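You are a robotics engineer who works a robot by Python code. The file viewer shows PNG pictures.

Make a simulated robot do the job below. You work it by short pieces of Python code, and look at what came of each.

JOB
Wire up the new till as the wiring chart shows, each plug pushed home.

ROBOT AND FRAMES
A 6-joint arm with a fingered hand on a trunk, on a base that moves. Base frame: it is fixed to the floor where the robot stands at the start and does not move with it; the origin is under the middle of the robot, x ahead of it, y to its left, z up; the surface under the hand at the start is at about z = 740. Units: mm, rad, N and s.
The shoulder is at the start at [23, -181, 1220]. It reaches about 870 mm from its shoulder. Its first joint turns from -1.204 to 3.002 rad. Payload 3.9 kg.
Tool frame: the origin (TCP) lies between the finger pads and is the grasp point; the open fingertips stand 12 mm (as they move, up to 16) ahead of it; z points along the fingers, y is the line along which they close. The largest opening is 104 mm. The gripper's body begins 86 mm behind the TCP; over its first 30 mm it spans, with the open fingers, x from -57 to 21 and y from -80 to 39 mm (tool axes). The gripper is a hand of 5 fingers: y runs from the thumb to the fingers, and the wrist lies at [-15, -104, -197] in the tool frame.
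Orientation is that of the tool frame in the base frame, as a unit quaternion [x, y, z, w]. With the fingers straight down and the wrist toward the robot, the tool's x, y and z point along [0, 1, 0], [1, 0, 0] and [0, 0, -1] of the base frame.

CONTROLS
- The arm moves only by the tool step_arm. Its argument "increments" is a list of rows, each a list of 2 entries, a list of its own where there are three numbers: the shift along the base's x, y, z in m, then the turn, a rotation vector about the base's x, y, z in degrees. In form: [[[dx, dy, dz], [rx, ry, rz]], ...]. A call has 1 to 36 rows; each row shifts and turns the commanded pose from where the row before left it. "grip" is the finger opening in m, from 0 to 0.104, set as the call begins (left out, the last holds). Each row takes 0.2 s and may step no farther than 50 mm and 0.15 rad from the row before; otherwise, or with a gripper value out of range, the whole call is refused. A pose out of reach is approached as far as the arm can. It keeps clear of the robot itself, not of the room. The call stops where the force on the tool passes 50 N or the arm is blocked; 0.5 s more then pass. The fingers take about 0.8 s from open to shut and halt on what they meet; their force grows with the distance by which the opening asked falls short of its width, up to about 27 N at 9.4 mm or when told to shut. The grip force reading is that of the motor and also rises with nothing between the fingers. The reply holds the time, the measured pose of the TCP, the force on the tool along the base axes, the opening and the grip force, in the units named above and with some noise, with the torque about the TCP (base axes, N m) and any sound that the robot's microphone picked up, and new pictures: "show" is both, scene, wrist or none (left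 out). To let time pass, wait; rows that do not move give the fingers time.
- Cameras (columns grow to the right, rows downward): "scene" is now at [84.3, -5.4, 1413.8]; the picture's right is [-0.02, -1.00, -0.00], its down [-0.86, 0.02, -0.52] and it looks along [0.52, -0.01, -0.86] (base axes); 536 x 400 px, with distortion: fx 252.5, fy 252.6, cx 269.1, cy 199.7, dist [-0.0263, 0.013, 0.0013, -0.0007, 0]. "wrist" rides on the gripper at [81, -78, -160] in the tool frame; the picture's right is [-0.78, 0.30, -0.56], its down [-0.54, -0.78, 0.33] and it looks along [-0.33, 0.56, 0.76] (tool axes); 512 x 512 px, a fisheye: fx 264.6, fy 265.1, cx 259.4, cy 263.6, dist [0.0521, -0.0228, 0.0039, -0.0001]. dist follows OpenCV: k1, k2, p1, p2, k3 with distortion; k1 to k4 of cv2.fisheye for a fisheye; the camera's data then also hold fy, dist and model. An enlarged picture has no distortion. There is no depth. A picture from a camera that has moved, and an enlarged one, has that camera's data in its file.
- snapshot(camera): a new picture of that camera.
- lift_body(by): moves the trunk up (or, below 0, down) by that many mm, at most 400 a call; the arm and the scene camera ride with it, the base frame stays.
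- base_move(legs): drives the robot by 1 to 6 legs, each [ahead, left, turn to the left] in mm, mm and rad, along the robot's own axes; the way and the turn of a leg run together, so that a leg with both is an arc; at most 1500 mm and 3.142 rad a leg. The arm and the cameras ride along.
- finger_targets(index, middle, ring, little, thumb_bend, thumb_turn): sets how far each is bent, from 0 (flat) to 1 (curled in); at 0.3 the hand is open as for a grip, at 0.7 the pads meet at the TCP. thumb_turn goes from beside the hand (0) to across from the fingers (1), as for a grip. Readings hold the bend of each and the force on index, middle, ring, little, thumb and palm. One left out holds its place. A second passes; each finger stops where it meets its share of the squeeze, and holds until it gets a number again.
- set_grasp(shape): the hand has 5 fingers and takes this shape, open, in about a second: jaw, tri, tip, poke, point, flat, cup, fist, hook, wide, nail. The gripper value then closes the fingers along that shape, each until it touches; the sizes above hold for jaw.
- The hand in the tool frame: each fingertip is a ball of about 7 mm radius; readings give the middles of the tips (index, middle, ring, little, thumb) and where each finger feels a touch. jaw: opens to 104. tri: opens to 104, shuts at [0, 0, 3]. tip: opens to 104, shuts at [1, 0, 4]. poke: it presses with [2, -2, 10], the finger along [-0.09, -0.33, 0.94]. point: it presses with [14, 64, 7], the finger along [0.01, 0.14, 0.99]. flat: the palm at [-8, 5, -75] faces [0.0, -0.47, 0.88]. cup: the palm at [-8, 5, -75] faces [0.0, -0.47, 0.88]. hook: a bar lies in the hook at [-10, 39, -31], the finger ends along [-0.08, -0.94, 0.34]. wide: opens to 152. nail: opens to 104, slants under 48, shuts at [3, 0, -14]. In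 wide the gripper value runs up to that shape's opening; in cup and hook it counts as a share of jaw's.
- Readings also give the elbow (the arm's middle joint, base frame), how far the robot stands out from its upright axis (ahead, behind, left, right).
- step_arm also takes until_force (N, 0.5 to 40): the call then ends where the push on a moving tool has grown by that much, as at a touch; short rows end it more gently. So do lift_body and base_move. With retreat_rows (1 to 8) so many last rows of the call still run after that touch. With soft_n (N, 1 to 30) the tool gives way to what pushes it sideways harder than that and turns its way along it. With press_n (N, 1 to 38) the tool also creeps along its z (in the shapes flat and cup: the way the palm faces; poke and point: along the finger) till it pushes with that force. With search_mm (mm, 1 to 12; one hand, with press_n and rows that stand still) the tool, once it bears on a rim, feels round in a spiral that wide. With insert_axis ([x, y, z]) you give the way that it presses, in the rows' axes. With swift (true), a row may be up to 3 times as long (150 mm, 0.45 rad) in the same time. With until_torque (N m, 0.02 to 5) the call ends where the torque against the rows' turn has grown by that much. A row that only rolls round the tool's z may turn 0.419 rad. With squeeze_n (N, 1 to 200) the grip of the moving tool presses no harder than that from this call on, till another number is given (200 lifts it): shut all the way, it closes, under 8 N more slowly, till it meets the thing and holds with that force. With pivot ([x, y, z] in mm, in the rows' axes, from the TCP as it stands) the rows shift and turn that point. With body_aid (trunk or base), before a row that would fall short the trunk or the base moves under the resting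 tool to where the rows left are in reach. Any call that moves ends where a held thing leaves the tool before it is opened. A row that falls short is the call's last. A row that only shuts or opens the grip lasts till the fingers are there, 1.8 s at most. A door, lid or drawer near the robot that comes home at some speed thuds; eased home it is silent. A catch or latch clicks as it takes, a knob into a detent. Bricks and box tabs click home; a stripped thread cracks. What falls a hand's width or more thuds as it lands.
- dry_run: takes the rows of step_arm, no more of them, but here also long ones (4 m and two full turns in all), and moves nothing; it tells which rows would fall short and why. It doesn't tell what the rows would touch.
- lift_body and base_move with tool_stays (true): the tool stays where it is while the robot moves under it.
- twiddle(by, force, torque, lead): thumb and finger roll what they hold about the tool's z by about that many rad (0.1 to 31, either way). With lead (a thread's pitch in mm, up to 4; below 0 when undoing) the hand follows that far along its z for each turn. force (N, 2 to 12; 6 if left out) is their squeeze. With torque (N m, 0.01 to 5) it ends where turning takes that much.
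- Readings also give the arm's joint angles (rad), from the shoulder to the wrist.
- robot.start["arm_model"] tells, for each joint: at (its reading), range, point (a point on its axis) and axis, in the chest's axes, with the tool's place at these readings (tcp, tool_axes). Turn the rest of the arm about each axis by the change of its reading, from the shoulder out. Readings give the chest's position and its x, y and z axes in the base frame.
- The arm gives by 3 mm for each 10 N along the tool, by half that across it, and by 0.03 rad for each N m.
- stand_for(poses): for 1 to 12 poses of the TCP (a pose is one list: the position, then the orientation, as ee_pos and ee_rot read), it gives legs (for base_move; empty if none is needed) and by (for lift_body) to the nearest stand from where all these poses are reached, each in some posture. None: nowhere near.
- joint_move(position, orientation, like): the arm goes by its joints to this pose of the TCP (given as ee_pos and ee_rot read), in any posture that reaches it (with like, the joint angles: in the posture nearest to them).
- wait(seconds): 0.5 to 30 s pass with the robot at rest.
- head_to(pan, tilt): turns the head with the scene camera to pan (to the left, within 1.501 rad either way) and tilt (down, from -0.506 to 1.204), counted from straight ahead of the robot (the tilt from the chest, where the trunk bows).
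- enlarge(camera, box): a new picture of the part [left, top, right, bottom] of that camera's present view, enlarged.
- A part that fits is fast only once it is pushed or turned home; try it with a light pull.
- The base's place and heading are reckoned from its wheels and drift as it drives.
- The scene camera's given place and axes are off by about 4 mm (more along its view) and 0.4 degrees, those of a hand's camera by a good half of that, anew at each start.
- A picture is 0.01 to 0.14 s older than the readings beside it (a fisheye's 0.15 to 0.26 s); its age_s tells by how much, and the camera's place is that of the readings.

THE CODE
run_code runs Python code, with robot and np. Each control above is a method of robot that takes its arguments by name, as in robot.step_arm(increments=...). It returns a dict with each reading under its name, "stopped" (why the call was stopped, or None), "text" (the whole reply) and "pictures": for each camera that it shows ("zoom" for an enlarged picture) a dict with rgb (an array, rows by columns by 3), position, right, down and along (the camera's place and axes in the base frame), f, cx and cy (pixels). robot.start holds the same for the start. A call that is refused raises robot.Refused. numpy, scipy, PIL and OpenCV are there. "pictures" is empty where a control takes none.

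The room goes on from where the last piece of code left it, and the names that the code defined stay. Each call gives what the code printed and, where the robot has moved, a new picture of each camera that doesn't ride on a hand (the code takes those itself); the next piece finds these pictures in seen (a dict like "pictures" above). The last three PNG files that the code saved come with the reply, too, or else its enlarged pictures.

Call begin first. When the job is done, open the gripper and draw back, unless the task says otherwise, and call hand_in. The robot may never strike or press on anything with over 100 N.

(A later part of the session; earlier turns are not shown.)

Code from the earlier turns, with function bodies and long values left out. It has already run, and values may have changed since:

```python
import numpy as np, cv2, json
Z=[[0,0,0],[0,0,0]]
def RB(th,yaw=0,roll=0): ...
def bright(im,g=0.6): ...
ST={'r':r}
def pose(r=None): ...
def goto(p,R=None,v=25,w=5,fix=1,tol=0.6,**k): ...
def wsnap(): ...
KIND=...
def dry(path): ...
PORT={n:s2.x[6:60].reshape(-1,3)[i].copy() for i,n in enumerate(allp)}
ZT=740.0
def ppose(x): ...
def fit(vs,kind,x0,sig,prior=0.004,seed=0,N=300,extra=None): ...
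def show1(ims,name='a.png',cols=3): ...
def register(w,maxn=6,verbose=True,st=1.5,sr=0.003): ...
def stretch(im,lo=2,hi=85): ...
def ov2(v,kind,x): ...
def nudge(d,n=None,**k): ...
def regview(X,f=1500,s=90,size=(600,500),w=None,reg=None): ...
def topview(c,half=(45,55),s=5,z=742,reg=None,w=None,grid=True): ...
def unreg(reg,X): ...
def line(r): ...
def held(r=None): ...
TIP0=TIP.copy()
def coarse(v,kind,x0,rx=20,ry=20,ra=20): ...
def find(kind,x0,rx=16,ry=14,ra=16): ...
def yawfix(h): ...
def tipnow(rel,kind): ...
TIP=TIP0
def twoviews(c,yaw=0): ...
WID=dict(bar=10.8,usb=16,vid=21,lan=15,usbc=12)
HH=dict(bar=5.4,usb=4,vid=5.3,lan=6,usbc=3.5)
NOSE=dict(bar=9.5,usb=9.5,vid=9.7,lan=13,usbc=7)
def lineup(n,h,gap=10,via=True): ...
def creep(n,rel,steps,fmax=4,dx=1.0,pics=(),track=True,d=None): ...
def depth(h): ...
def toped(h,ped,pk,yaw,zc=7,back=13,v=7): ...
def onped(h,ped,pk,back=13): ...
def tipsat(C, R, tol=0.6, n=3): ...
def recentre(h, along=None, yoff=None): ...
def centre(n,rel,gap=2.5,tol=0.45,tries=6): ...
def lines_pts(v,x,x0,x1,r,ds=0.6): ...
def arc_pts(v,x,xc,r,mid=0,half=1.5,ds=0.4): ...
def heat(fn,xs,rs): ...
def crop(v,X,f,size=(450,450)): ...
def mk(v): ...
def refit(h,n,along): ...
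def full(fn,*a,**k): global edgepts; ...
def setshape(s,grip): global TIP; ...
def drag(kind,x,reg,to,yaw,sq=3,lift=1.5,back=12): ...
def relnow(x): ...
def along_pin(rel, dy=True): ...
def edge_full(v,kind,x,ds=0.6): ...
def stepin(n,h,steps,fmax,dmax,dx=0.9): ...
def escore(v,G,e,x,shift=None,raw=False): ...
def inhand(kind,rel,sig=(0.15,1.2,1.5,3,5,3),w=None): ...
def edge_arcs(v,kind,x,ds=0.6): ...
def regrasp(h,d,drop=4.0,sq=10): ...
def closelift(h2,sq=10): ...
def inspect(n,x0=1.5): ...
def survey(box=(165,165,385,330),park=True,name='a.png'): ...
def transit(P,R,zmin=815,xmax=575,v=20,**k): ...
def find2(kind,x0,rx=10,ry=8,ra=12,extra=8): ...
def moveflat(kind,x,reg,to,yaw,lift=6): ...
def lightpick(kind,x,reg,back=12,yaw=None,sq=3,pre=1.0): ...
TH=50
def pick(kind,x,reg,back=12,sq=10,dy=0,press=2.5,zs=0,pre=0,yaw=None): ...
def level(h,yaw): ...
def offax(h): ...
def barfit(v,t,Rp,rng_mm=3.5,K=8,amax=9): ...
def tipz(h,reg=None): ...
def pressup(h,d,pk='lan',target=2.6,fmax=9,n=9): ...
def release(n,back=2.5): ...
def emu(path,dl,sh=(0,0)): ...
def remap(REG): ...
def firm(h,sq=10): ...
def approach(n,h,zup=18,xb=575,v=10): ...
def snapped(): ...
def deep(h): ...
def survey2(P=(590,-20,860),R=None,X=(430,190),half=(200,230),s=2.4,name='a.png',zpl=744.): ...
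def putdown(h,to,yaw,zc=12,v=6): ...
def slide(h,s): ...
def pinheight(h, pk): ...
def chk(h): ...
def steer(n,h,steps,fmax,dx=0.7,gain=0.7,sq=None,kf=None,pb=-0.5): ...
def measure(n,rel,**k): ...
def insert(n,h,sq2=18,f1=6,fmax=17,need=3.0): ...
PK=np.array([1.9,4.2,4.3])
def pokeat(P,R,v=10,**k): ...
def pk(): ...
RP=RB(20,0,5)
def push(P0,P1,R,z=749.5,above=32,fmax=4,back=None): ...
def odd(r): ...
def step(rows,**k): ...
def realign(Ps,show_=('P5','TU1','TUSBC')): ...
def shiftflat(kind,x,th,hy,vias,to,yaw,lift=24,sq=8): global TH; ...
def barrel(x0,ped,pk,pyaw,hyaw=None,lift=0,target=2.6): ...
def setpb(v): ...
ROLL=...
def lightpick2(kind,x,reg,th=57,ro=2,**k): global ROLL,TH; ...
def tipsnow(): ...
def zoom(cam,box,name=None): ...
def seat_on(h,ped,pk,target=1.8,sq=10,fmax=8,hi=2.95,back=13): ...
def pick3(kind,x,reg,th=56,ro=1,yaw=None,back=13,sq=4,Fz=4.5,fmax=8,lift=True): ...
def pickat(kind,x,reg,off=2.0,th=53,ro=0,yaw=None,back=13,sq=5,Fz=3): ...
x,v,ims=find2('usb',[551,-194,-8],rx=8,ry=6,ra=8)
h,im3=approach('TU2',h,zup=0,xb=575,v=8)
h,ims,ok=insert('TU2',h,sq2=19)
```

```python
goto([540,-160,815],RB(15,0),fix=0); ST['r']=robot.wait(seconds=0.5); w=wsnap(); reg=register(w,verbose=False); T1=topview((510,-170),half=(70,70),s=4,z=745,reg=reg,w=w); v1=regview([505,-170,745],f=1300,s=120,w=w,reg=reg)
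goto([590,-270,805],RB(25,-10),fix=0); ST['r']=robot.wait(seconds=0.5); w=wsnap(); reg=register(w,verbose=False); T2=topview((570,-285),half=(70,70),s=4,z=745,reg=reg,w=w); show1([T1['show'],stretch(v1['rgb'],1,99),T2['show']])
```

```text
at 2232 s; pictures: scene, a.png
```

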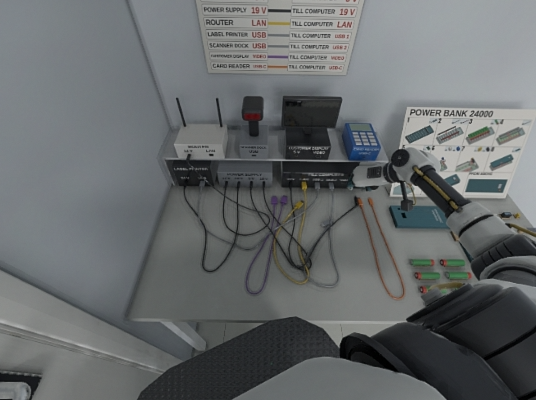

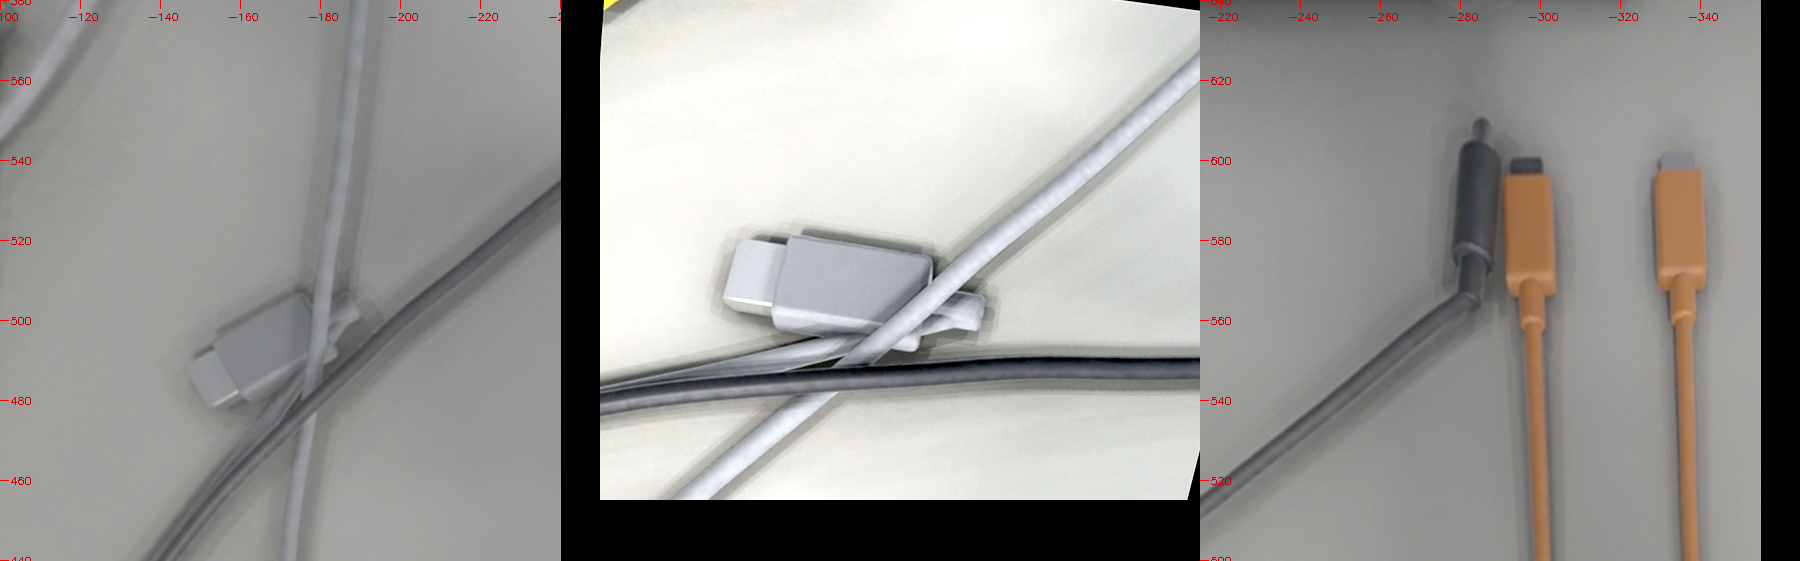

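```python
goto([550,-170,815],RB(20,0),fix=0)
def ok_(path): 
    t=dry(path); return 'ok' if t.startswith('every') else t[17:110].replace('\n',' ')
for th in(10,25):
    for y in(60,80,100,117,-45,-63,-90):
        print(th,y,ok_([([520,-165,800],RB(th,y/2,0)),([489,-163,790],RB(th,y,0)),([489,-163,754],RB(th,y,0))]))
```

```text
10 60  row 2 (row 2: joint 5 at its end (1 is at the shoulder); short by 3.0 mm and 0.07 rad; anoth
10 80  row 2, 3 (row 2: joint 5 at its end (1 is at the shoulder); short by 21.0 mm and 0.471 rad; 
10 100  row 2, 3 (row 2: joint 5 at its end (1 is at the shoulder); short by 30.0 mm and 0.838 rad; 
10 117  row 1, 2, 3 (row 1: joint 5 at its end (1 is at the shoulder); short by 2.0 mm and 0.105 rad
10 -45 ok
10 -63 ok
10 -90 ok
25 60 ok
25 80  row 2, 3 (row 2: joint 5 at its end (1 is at the shoulder); short by 7.0 mm and 0.192 rad; a
25 100  row 2, 3 (row 2: joint 5 at its end (1 is at the shoulder); short by 20.0 mm and 0.576 rad; 
25 117  row 2, 3 (row 2: joint 5 at its end (1 is at the shoulder); short by 27.0 mm and 0.89 rad; t
25 -45 ok
25 -63 ok
25 -90 ok
at 2233 s; pictures: scene
```

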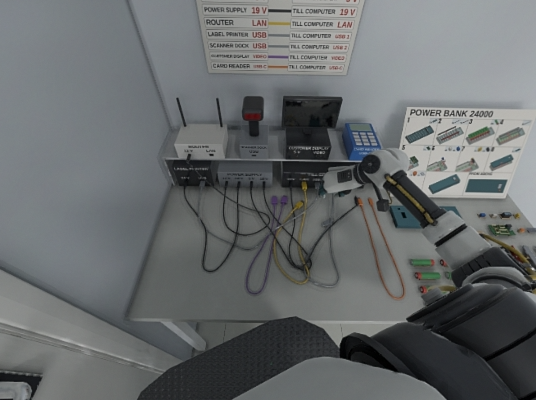

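```python
goto([520,-150,815],RP,fix=0); ST['r']=robot.set_grasp(shape='poke')
def look(c,half=(60,55),s=5):
    ST['r']=robot.wait(seconds=0.5); w=wsnap(); reg=register(w,verbose=False); return topview(c,half=half,s=s,z=746,reg=reg,w=w)['show']
ims,ok=push((470,-156),(492,-150),RP,above=25,back=8); pokeat([515,-115,800],RP); show1([bright(ims[0]['rgb']),look((505,-165))])
```

```text
down [ 469.39 -156.4   748.4 ]
 pushed [ 493.79 -150.8   749.7 ] None [0.11, -0.28, 0.14]
at 2249 s; pictures: scene, a.png
```

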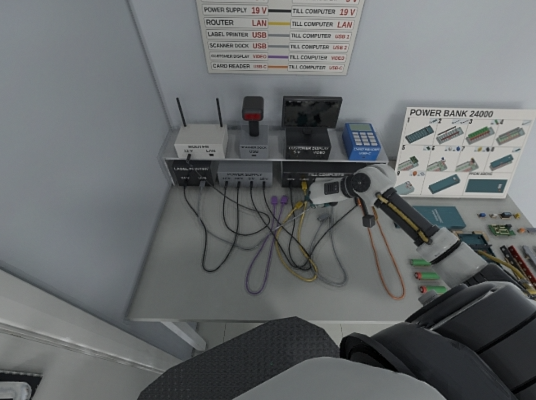

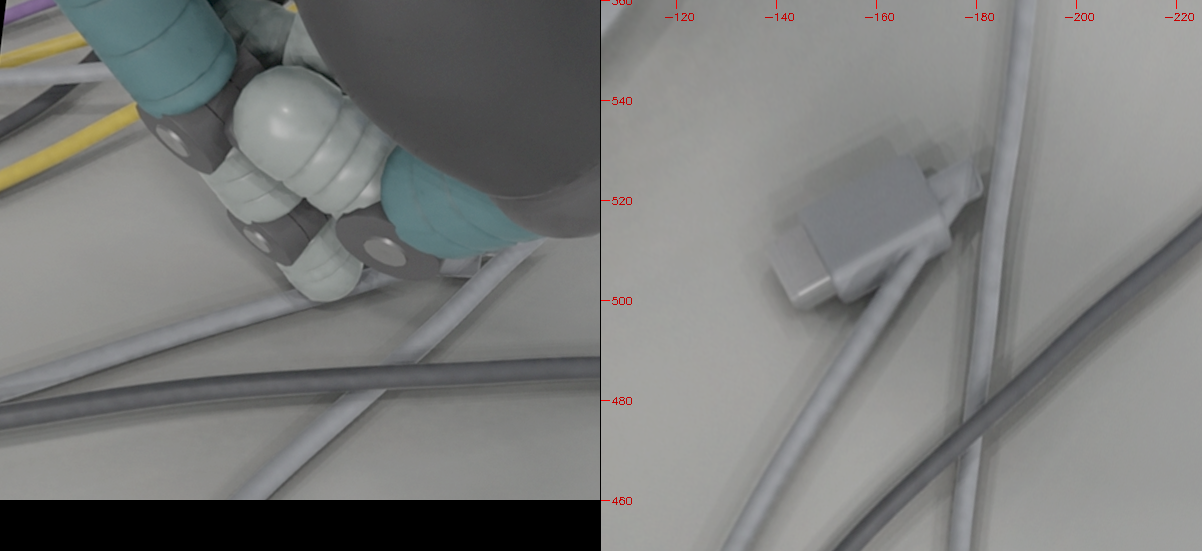

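```python
pokeat([490,-139,775],RP,v=12); pokeat([490,-140,757],RP,v=5,until_force=3); r=step([[[0,0,-0.001],[0,0,0]]]*14,until_force=2); nudge([0,0,1.0]); q=pk(); print(q)
for P in([500,-142],[512,-141],[522,-141],[528,-142]): pokeat([P[0],P[1],q[2]],RP,v=3,until_force=3)
nudge([-5,5,1]); nudge([-3,3,25]); pokeat([530,-115,800],RP); show1([look((520,-165))])
```

```text
[ 490.87 -139.73  748.97]
at 2264 s; pictures: scene, a.png
```

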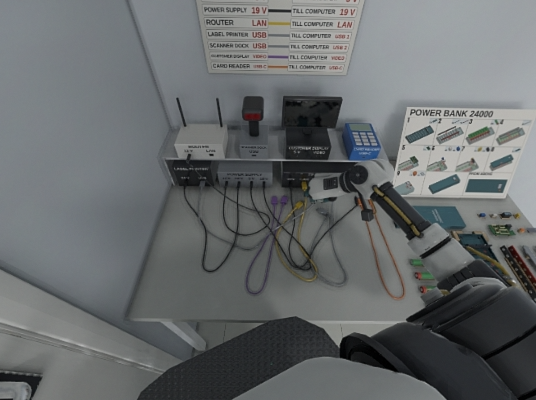

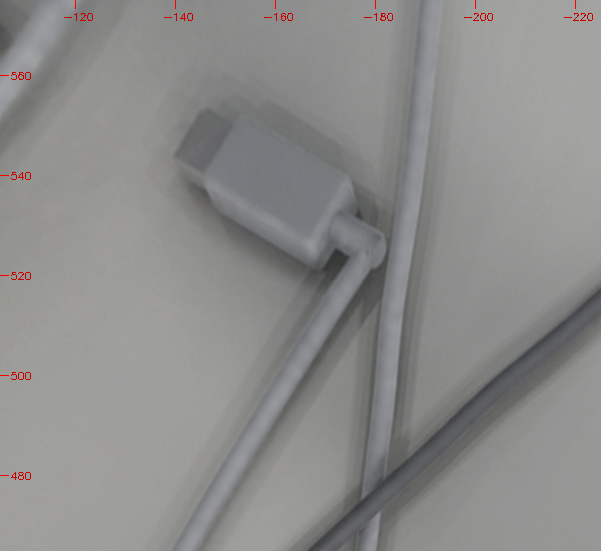

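```python
print(pose())
```

```text
(array([ 532.4, -120.2,  804.6]), array([[-0.94, -0.  ,  0.35],
       [ 0.03,  1.  ,  0.08],
       [-0.35,  0.09, -0.93]]))
at 2264 s; pictures: none, as the robot has not moved
```

```python
goto([530,-120,850],None,fix=0)
survey2(P=(540,60,870),R=RB(30,10),X=(500,-170),half=(230,170),s=2.6)
```

```text
at 2268 s; pictures: scene, a.png
```

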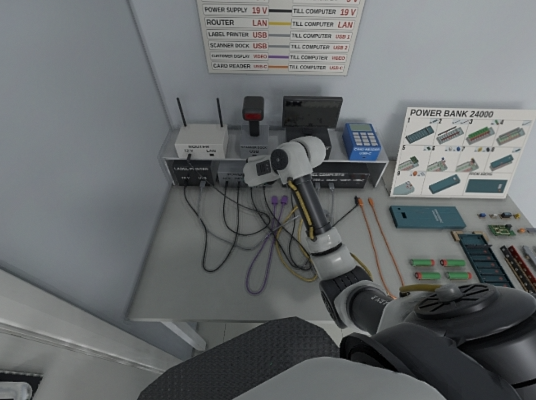

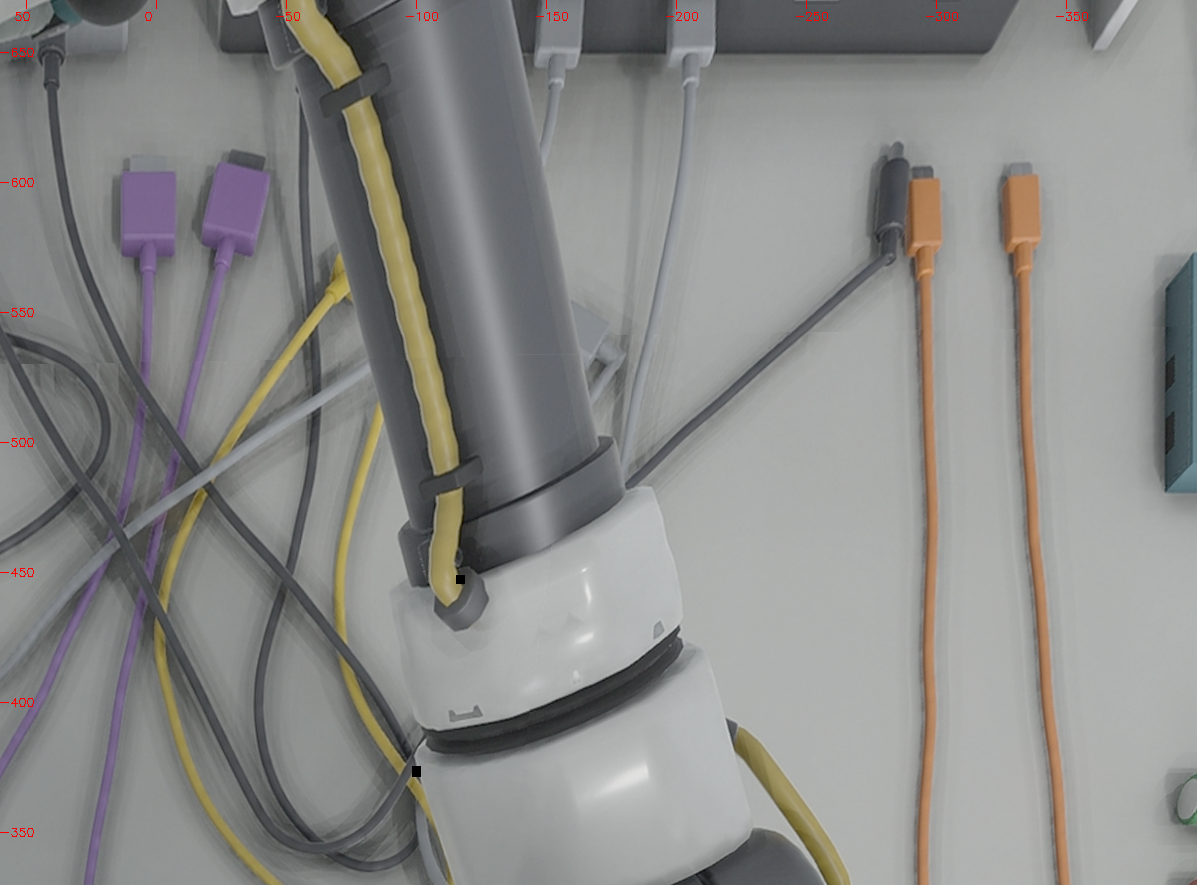

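```python
goto([540,-150,870],RB(30,0),fix=0)
survey2(P=(560,-330,850),R=RB(30,-10),X=(470,20),half=(290,210),s=2.2)
```

```text
at 2273 s; pictures: scene, a.png
```

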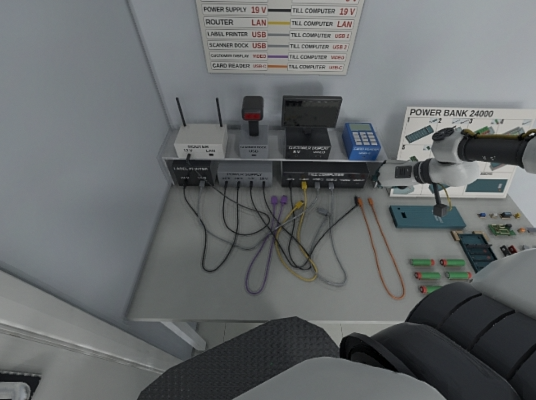

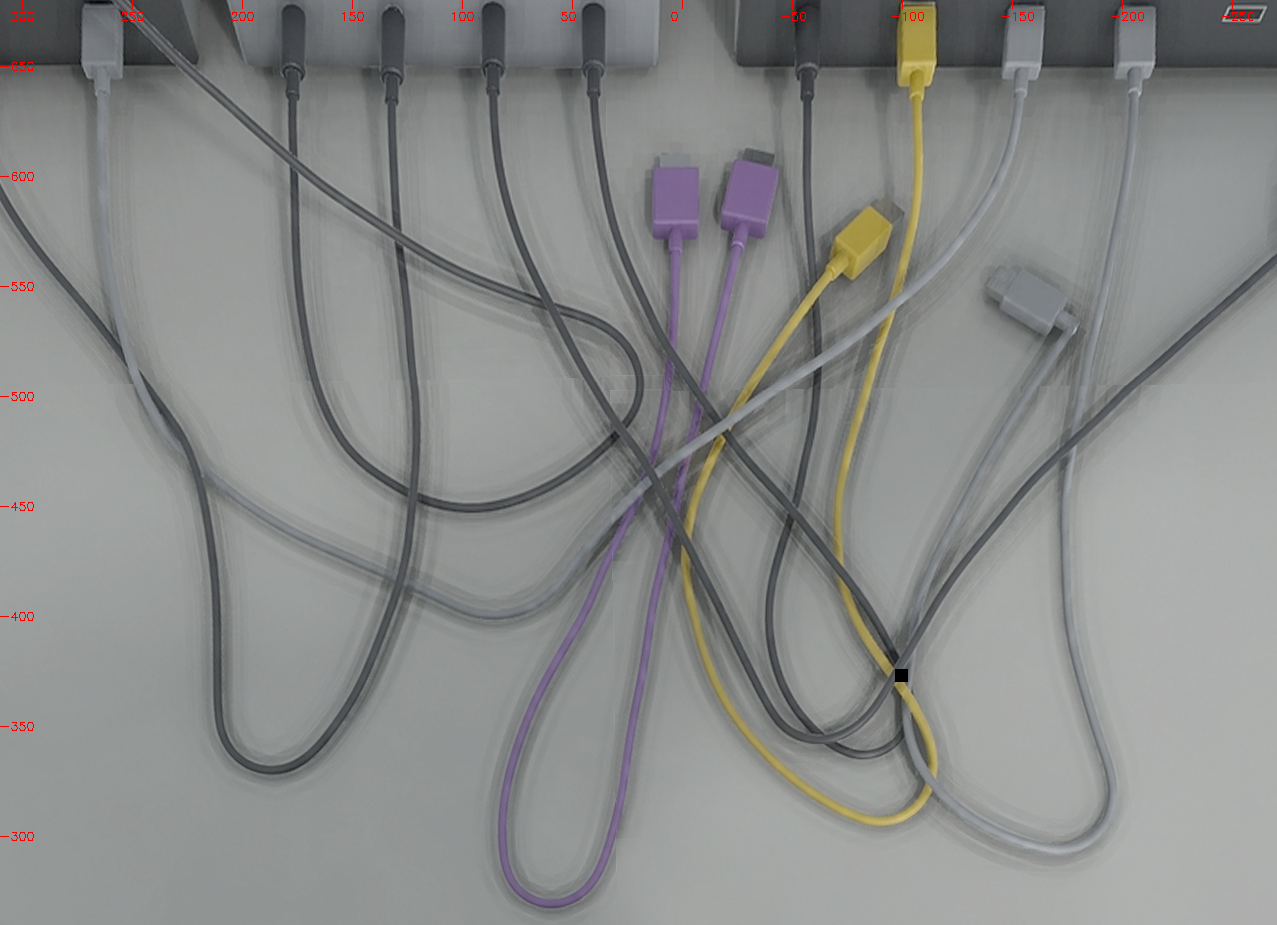

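```python
print(KIND, HH, WID, NOSE, PK, ROLL, TH)
RP=RB(20,0,5)
pokeat([575,-300,800],RP,v=20); ST['r']=robot.wait(seconds=0.5)
v=regview([585,-300,744],f=1100,s=150,size=(600,500))
xo1,sc=coarse(v,KIND['TUSBC'],np.array([597,-297,ZT+HH[KIND['TUSBC']],1,0,0]),6,6,10); print(xo1,sc)
xD2,sc=coarse(v,'bar',np.array([604,-285,ZT+HH['bar'],-5,0,0]),6,6,10); print(xD2,sc)
show1([ov2(v,KIND['TUSBC'],xo1),ov2(v,'bar',xD2)])
```

```text
{'L24': 'bar', 'LUSB': 'usb', 'P12': 'bar', 'P24': 'bar', 'P5': 'bar', 'P19': 'bar', 'T19': 'bar', 'TLAN': 'lan', 'TU1': 'usb', 'TU2': 'usb', 'TVID': 'vid', 'TUSBC': 'usbc', 'R12': 'bar', 'RLAN': 'lan', 'SUSB': 'usb', 'D5': 'bar', 'DVID': 'vid', 'CUSBC': 'usbc'} {'bar': 5.4, 'usb': 4, 'vid': 5.3, 'lan': 6, 'usbc': 3.5} {'bar': 10.8, 'usb': 16, 'vid': 21, 'lan': 15, 'usbc': 12} {'bar': 9.2, 'usb': 9.5, 'vid': 9.7, 'lan': 13, 'usbc': 7} [1.9 4.2 4.3] 4 50
[ 593.65 -298.36  743.5     1.92    0.     -0.  ] 0.6201134252219835
[ 599.19 -286.77  745.4    -4.43    0.     -0.  ] 0.5781553302404054
at 2276 s; pictures: scene, a.png
```

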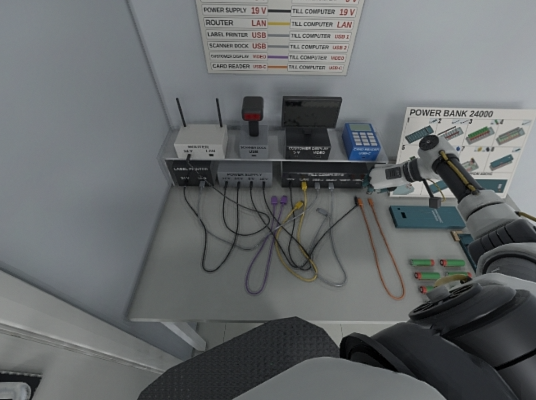

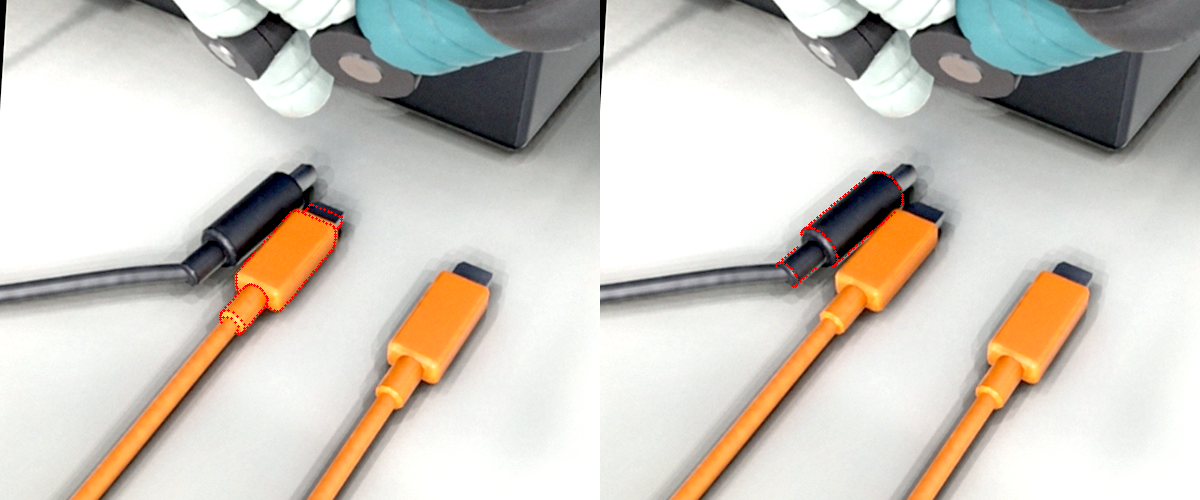

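```python
C=unreg(v['reg'],np.array([578.,-299.6,747])); print(C)
pokeat([C[0],C[1],775],RP,v=10); r=pokeat([C[0],C[1],759],RP,v=5,until_force=2)
for i in range(10):
    r=step([[[0,0,-0.0008],[0,0,0]],Z,Z,Z]); F=np.array(r['mean force']); print(pk(),F)
    if F[2]>1.5: break
a=regview([580,-298,746],f=1100,s=150,size=(600,500))
r=step([[[-0.002,-0.0003,0],[0,0,0]]]*6+[Z]*3); print(pk(),r['mean force'])
b=regview([580,-298,746],f=1100,s=150,size=(600,500))
show1([a['rgb'],b['rgb']])
```

```text
[ 577.33 -297.8   745.86]
[ 576.05 -299.53  756.67] [-0.39  0.09  0.1 ]
[ 579.36 -299.53  756.07] [-0.2   0.17 -0.04]
[ 579.95 -299.23  754.37] [-0.01  0.18 -0.47]
[ 579.66 -298.93  754.07] [ 0.01  0.18 -0.21]
[ 577.56 -298.93  753.17] [0.23 0.37 0.54]
[ 578.06 -299.13  753.07] [-0.52  0.69  2.79]
[ 565.25 -300.73  753.07] [0.14, 0.28, -0.01]
at 2286 s; pictures: scene, a.png
```

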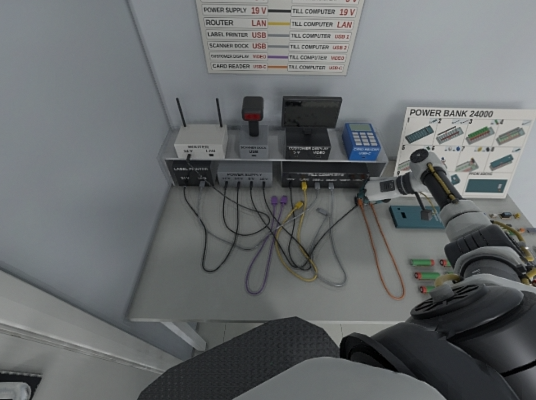

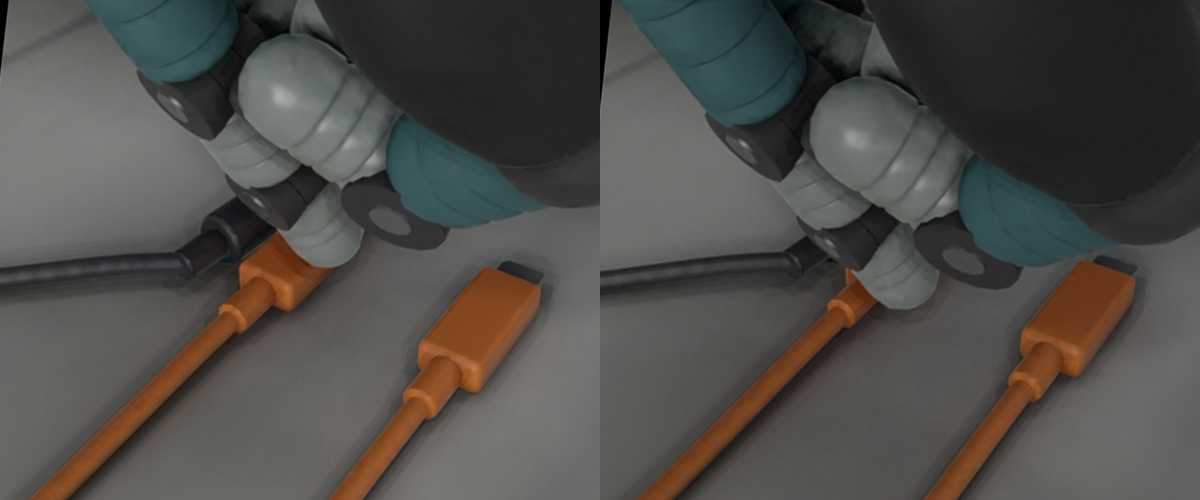

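```python
nudge([0,0,15])
ims,ok=push([554,-290],[563,-258],RP,above=20,back=6)
show1([i['rgb'] for i in ims])
```

```text
down [ 554.5  -289.99  750.41]
 pushed [ 563.28 -257.32  751.28] None [-0.06, -0.38, 0.34]
at 2297 s; pictures: scene, a.png
```

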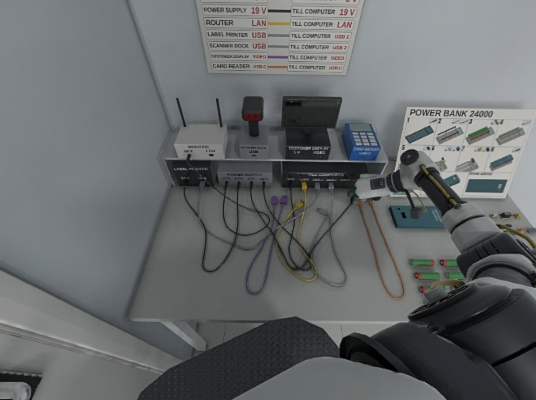

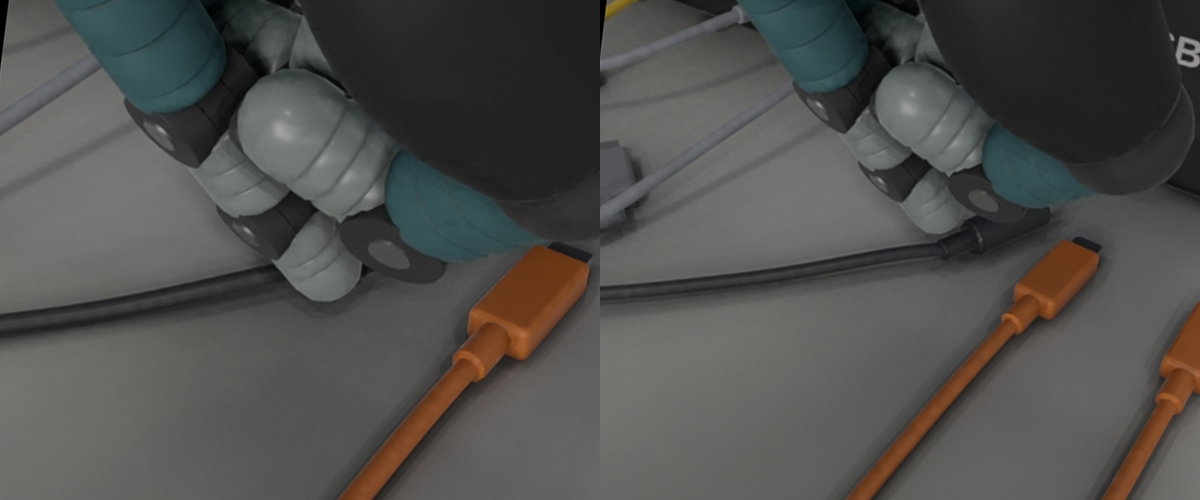

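```python
pokeat([575,-270,805],RP,v=15); ST['r']=robot.wait(seconds=0.5)
v=regview([590,-275,744],f=1000,s=170,size=(600,500))
xD2,sc=coarse(v,'bar',np.array([610,-275,ZT+HH['bar'],-30,0,0]),14,14,20); print(xD2,sc)
T=topview([590,-275],half=(70,50),s=5,z=745,reg=v['reg'])
show1([ov2(v,'bar',xD2),T['show']])
```

```text
[ 606.19 -275.84  745.4   -18.52    0.     -0.  ] 0.484491842056668
at 2299 s; pictures: scene, a.png
```

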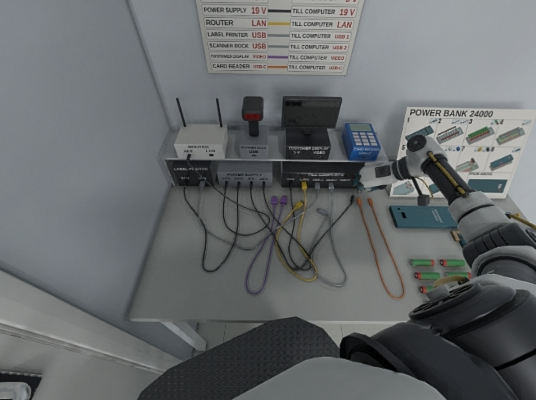

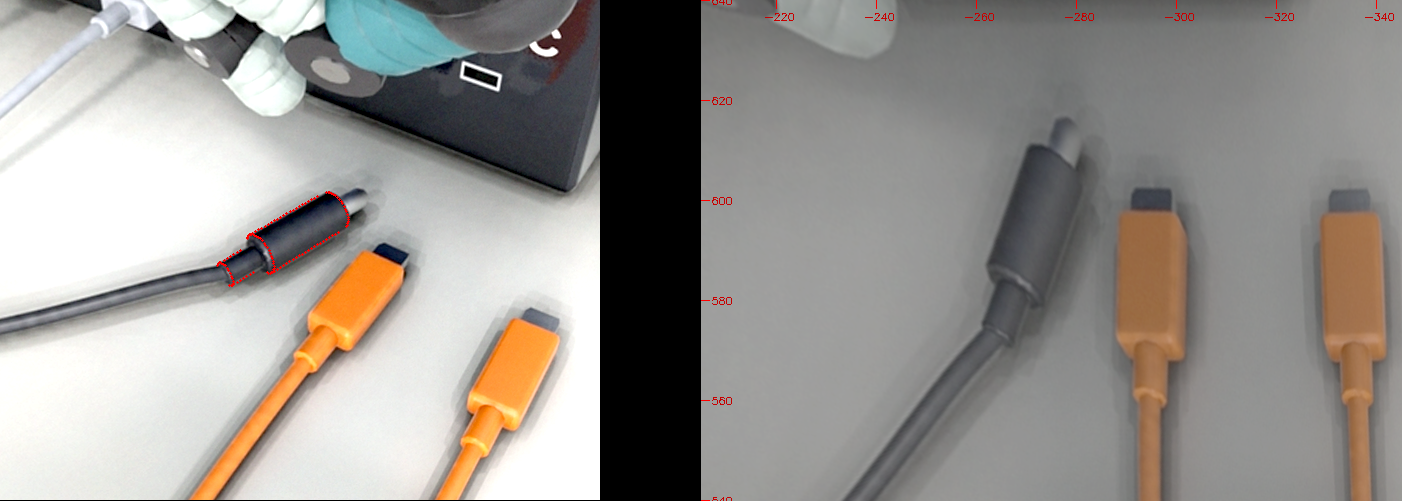

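```python
ims,ok=push([609.5,-294],[601,-269],RP,above=22,back=5)
pokeat([575,-270,805],RP,v=15); ST['r']=robot.wait(seconds=0.5)
v=regview([590,-265,744],f=1000,s=170,size=(600,500))
xD2,sc=coarse(v,'bar',np.array([606,-260,ZT+HH['bar'],5,0,0]),14,14,24); print(xD2,sc)
T=topview([590,-275],half=(70,50),s=5,z=745,reg=v['reg'])
show1([ov2(v,'bar',xD2),T['show']])
```

```text
down [ 607.37 -292.4   748.8 ]
 pushed [ 600.72 -268.9   747.9 ] None [0.13, 0.66, 1.21]
[ 609.39 -260.24  745.4     1.5    -0.      0.  ] 0.5788050873412319
at 2314 s; pictures: scene, a.png
```

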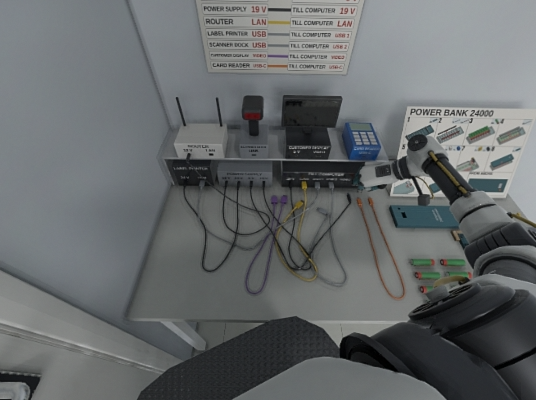

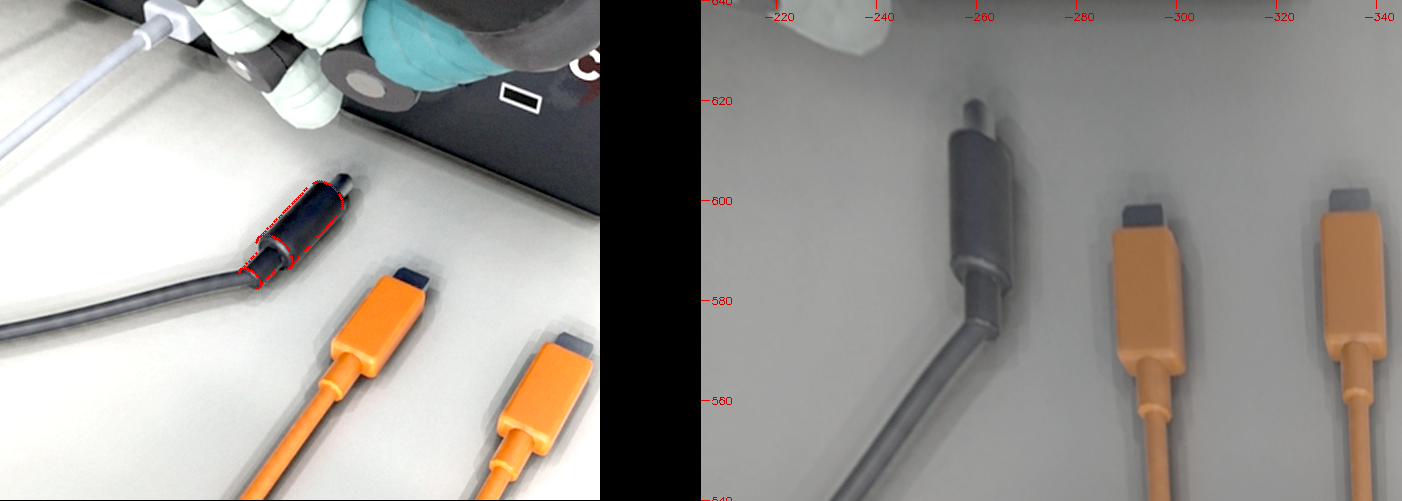

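```python
pokeat([560,-270,815],RP,v=15); pokeat([560,-110,815],RP,v=20); ST['r']=robot.wait(seconds=0.5)
v=regview([560,-110,744],f=800,s=230,size=(640,520))
xy1,sc=coarse(v,'lan',np.array([580,-88,ZT+HH['lan'],-40,0,0]),10,10,16); print(xy1,sc)
xg1,sc=coarse(v,'usb',np.array([545,-149,ZT+HH['usb'],58,0,0]),10,10,16); print(xg1,sc)
T=topview([560,-120],half=(90,65),s=4,z=745,reg=v['reg'])
show1([ov2(v,'lan',xy1),T['show']])
for P,R in (([635,207,893],RB(50,0,2)),([590,207,893],RB(50,0,2)),([635,71,893],RB(57,0,0.5))):
    print(dry(np.array(P,float)-R@TIP0,R))
```

```text
[571.44 -89.55 746.   -51.41  -0.     0.  ] 0.5216674123479387
[ 544.85 -149.68  744.     58.32    0.      0.  ] 0.48424726668716167
Traceback (most recent call last):
  File "code227", line 8, in <module>
    print(dry(np.array(P,float)-R@TIP0,R))
          ~~~^^^^^^^^^^^^^^^^^^^^^^^^^^^^
TypeError: dry() takes 1 positional argument but 2 were given
at 2318 s; pictures: scene, a.png
```

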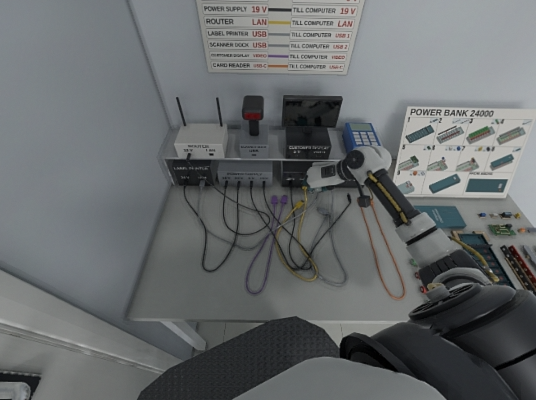

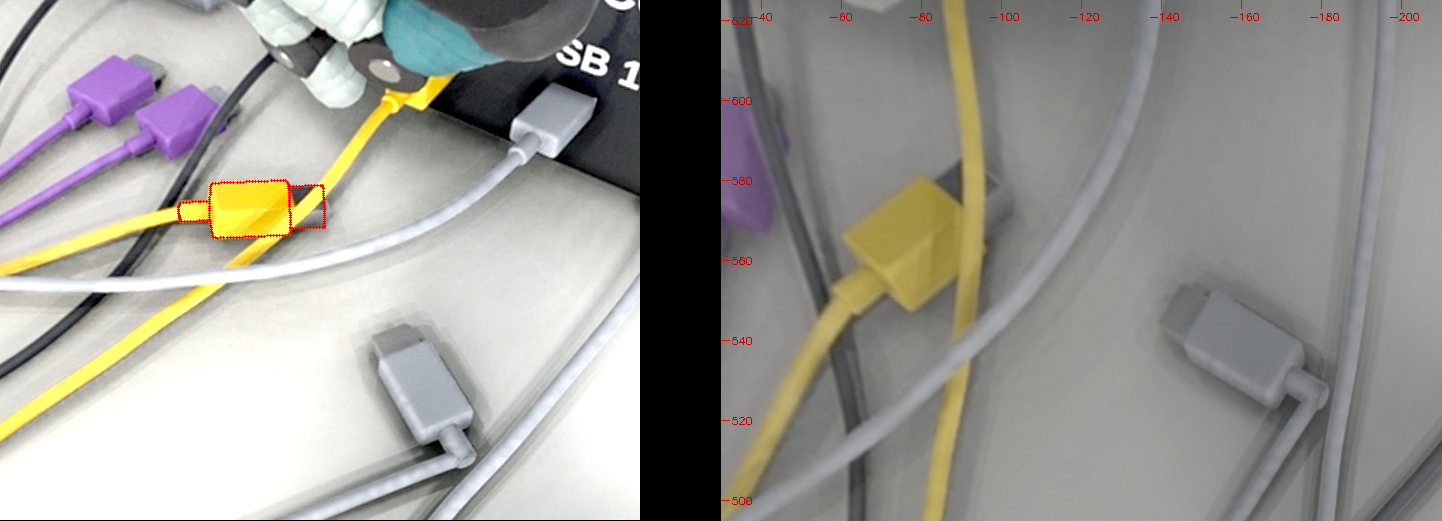

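```python
Rk=RB(50,-35,4); Ri=RB(50,0,4)
print(ok_([(np.array([563,-79,749.])-Rk@TIP0,Rk)]))
for P in ([575,100,893],[590,207,893],[635,207,893]):
    print(P,dry([(np.array(P,float)-Ri@TIP0,Ri)])[:400])
print(robot.start['arm_model'])
```

```text
ok
[575, 100, 893] every row is in reach
fingertips at the last pose, as now bent (base frame): [[575.0, 102.0, 891.0], [544.0, 95.0, 931.0], [548.0, 90.0, 948.0], [550.0, 88.0, 961.0], [539.0, 97.0, 916.0]]
[590, 207, 893] would fall short: row 1 (row 1: the arm would meet the robot's body; short by 26.0 mm and 0.035 rad; another posture of the arm reaches the last pose; with body_aid the robot looks for a place from which the rows are in reach)
fingertips at the last pose, as now bent (base frame): [[590.0, 209.0, 891.0], [559.0, 202.0, 931.0], [563.0, 197.0, 948.0], [565.0, 195.0, 961.0], [554.0, 204.0, 916.0]]
[635, 207, 893] every row is in reach
fingertips at the last pose, as now bent (base frame): [[635.0, 209.0, 891.0], [604.0, 202.0, 931.0], [608.0, 197.0, 948.0], [610.0, 195.0, 961.0], [599.0, 204.0, 916.0]]
{'at': [-0.10507, 2.53893, 0.0, 2.40576, 1.21964, -0.43633, 1.49557], 'range': [[-1.15192, 2.96706], [-0.40143, 2.56563], [0.0, 0.0], [0.03491, 2.51327], [-2.86234, 2.86234], [-2.00713, 2.00713], [-3.00197, 3.00197]], 'point': [[39.2, -108.1, 1.4], [39.2, -177.8, 1.6], [47.7, -233.8, 83.1], [97.3, -364.6, 270.1], [179.6, -335.4, 218.5], [351.4, -253.7, 118.0], [386.6, -253.9, 75.7]], 'axis': [[-0.0001, -1.0, 0.0029], [-0.9945, 0.0004, 0.1043], [0.0, 0.0, 0.0], [0.0593, 0.8254, 0.5614], [0.6039, 0.4182, -0.6786], [0.7667, -0.0722, 0.6379], [0.6394, -0.0036, -0.7689]], 'slides': [False, False, False, False, False, False, False], 'tcp': [465.2, -239.6, -74.1], 'tool_axes': [[0.0001, 1.0, -0.0046], [0.9989, 0.0002,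 0.0479], [0.0479, -0.0046, -0.9988]]}
at 2318 s; pictures: scene
```

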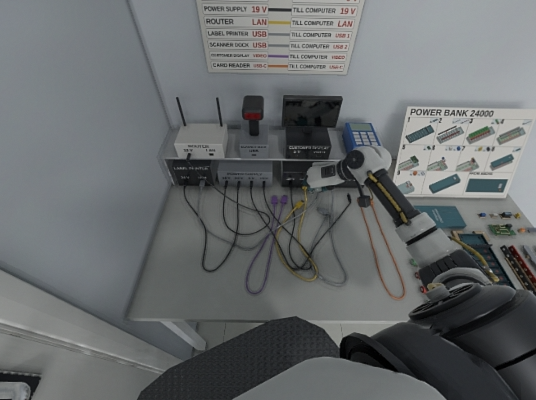

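```python
for th in (46,50,54):
  for yw in (-8,0,8):
    R=RB(th,yw,4)
    print(th,yw,[ok_([(np.array([575,100,893.])-R@TIP0,R),(np.array([x,207,893.])-R@TIP0,R)])[:2] for x in (595,605,612,620,635)])
```

```text
46 -8 [' r', ' r', ' r', ' r', 'ok']
46 0 [' r', 'ok', 'ok', 'ok', 'ok']
46 8 ['ok', 'ok', 'ok', 'ok', 'ok']
50 -8 [' r', ' r', ' r', ' r', ' r']
50 0 [' r', ' r', 'ok', 'ok', 'ok']
50 8 ['ok', 'ok', 'ok', 'ok', 'ok']
54 -8 [' r', ' r', ' r', ' r', ' r']
54 0 [' r', ' r', ' r', ' r', 'ok']
54 8 ['ok', 'ok', 'ok', 'ok', 'ok']
at 2318 s; pictures: scene
```

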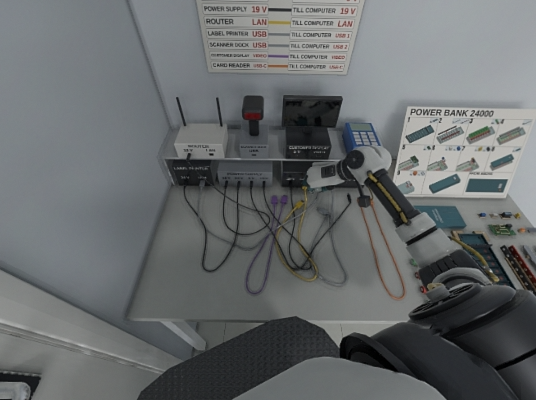

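```python
pokeat([540,-110,850],RP,v=20)
r=robot.base_move(legs=[[-8,0,0.10]]); ST['r']=r; print(r['stopped'],odd(r),r['robot x, y, heading'])
for th in (50,):
  for yw in (-8,0):
    R=RB(th,yw,4)
    print(th,yw,[ok_([(np.array([575,100,893.])-R@TIP0,R),(np.array([x,207,893.])-R@TIP0,R)])[:2] for x in (585,595,605,635)])
print('ye',[ok_([(np.array([563,-79,749.])-RB(50,yw,4)@TIP0,RB(50,yw,4))])[:2] for yw in (-30,-40,-50)])
print('gB',[ok_([(np.array([538,-161,749.])-RB(57,yw,0.5)@TIP0,RB(57,yw,0.5))])[:2] for yw in (10,20,30,40,50)])
```

```text
None [] [-53.8, 23.2, 0.529]
50 -8 [' r', 'ok', 'ok', 'ok']
50 0 ['ok', 'ok', 'ok', 'ok']
ye ['ok', 'ok', 'ok']
gB ['ok', 'ok', 'ok', 'ok', 'ok']
at 2320 s; pictures: scene
```

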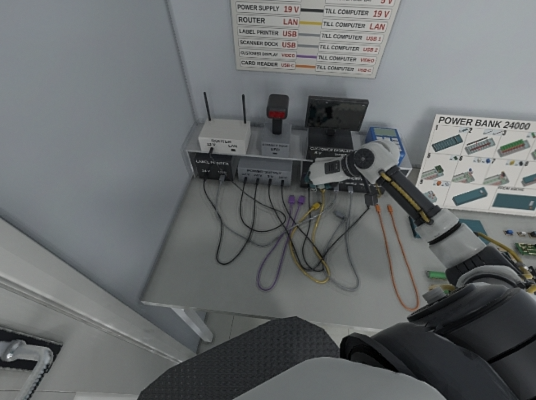

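```python
ST['r']=robot.head_to(pan=-0.53,tilt=0.85)
setshape('tip',24)
old={k:PORT[k].copy() for k in PORT}
realign([[575,-120,812],[585,0,812],[590,110,812]])
print({k:(PORT[k]-old[k]).round(1) for k in ('RLAN','SUSB','T19','TVID')})
v=regview([560,-80,744],f=600,s=250,size=(640,520)); show1([v['rgb']])
```

```text
reg TU2*:0.03 TVID:0.06 TVID*:0.09 TU1*:0.03 TLAN*:0.08 P19*:0.11 SUSB:0.12 SUSB*:0.12 [-0.02 -0.08  0.15] [-0.73 -0.48 -0.73]
 reg D5:0.18 D5*:0.13 TLAN*:0.14 T19*:0.07 TU1*:0.08 P24*:0.07 P12*:0.08 [-0.    0.24 -0.06] [-0.08  0.61  1.64]
 reg P19*:0.07 P5*:0.07 P24*:0.07 LUSB*:0.07 R12*:0.24 L24*:0.10 [ 0.05 -0.04 -0.02] [ 1.    1.39 -1.22]
{'L24': [0.3, -0.6, 0.0], 'P19': [0.2, -0.6, 0.0], 'TUSBC': [0.0, -0.6, 0.0]}
{'RLAN': array([ 0.1, -0.6,  0. ]), 'SUSB': array([ 0.1, -0.6,  0. ]), 'T19': array([ 0.1, -0.6,  0. ]), 'TVID': array([ 0.1, -0.6,  0. ])}
at 2332 s; pictures: scene, a.png
```

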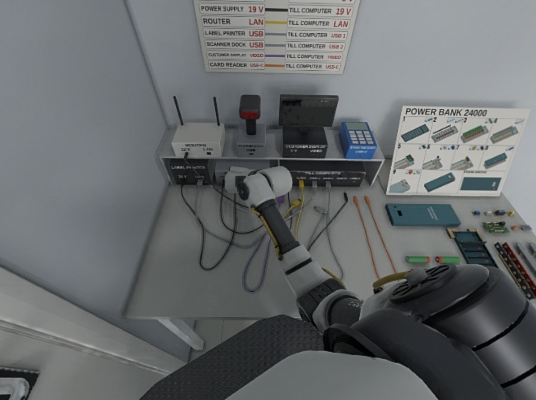

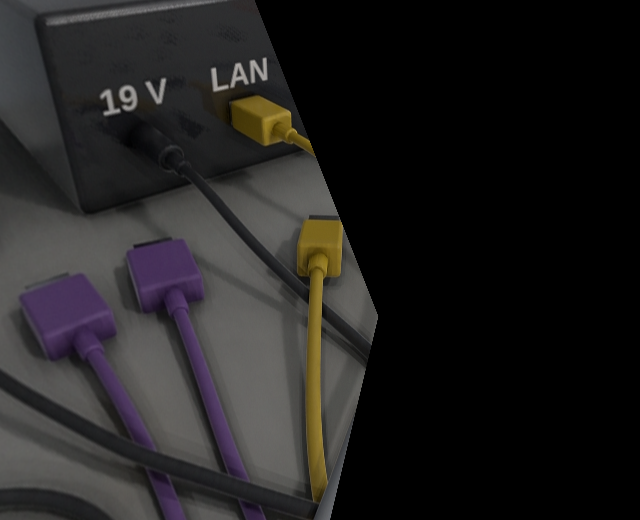

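```python
R=RB(50,-45,4)
goto([575,20,815],RB(45,0,0),fix=0); goto(np.array([558,-74,800.])-R@TIP,R,fix=0,grip=0.023); ST['r']=robot.wait(seconds=0.5)
v1=regview([563,-79,746],f=1400,s=100,size=(500,420)); x,sc=coarse(v1,'lan',xy1,6,6,12); print(x,sc)
t,Rp=ppose(x); C=t+Rp@[-13,0,0]
r=goto(C+[-2,2,26]-R@TIP,R,fix=0,v=10); ST['r']=robot.wait(seconds=0.5); print(ST['r']['mean force'],ST['r']['finger forces'])
v2=regview(C,f=1700,s=85,size=(500,420)); x,sc=fit([v1,v2],'lan',x,[1.5,1.5,0.7,3,2,2],prior=0.002); print(x,sc, v1['reg'][1],v2['reg'][1])
show1([ov2(v1,'lan',x),ov2(v2,'lan',x)])
```

```text
[574.65 -92.01 746.   -45.5   -0.     0.  ] 0.30309513714156866
[-0.13, -0.23, 0.34] [0.0, 0.0, 0.0, 0.1, 0.0, 0.1]
[571.9  -90.17 745.91 -41.68  10.51   0.68] 0.5268062087029819 [-0.   -0.   -0.    0.91  1.56  0.02] [-0.   -0.   -0.    1.59  0.28 -0.46]
at 2338 s; pictures: scene, a.png
```

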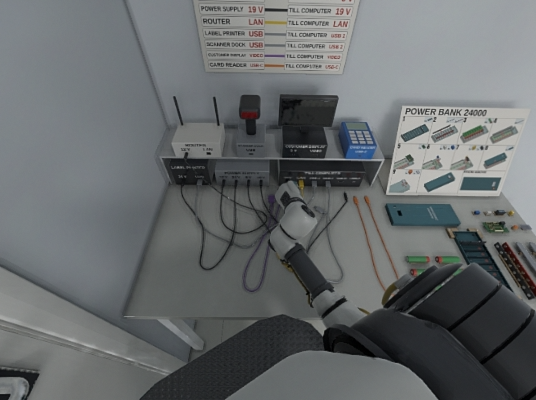

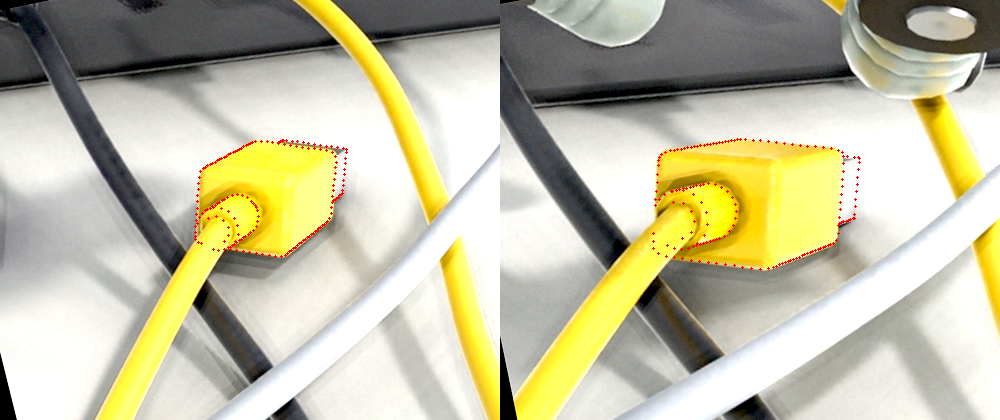

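```python
xy1=x.copy()
h=pickat('lan',x,v2['reg'],off=1.3,th=44,ro=4,back=13,sq=9,Fz=3)
print(h['x']); show1([h['im']])
```

```text
tips err [-0.38  0.26 -3.83] F [0.2  0.37 3.54] ff [0.0, 0.1, 0.1, 0.0, 0.1, 0.1]
 tips at -11.6 along, off axis [0.32 0.48 5.49] ypr [-41.54  -0.86   0.31] sc 0.5 d 24.2
  ff [11.6, 0.0, 0.1, 0.1, 11.5, 0.0]
[569.04 -92.91 751.1  -41.54  -0.86   0.31]
at 2346 s; pictures: scene, a.png
```

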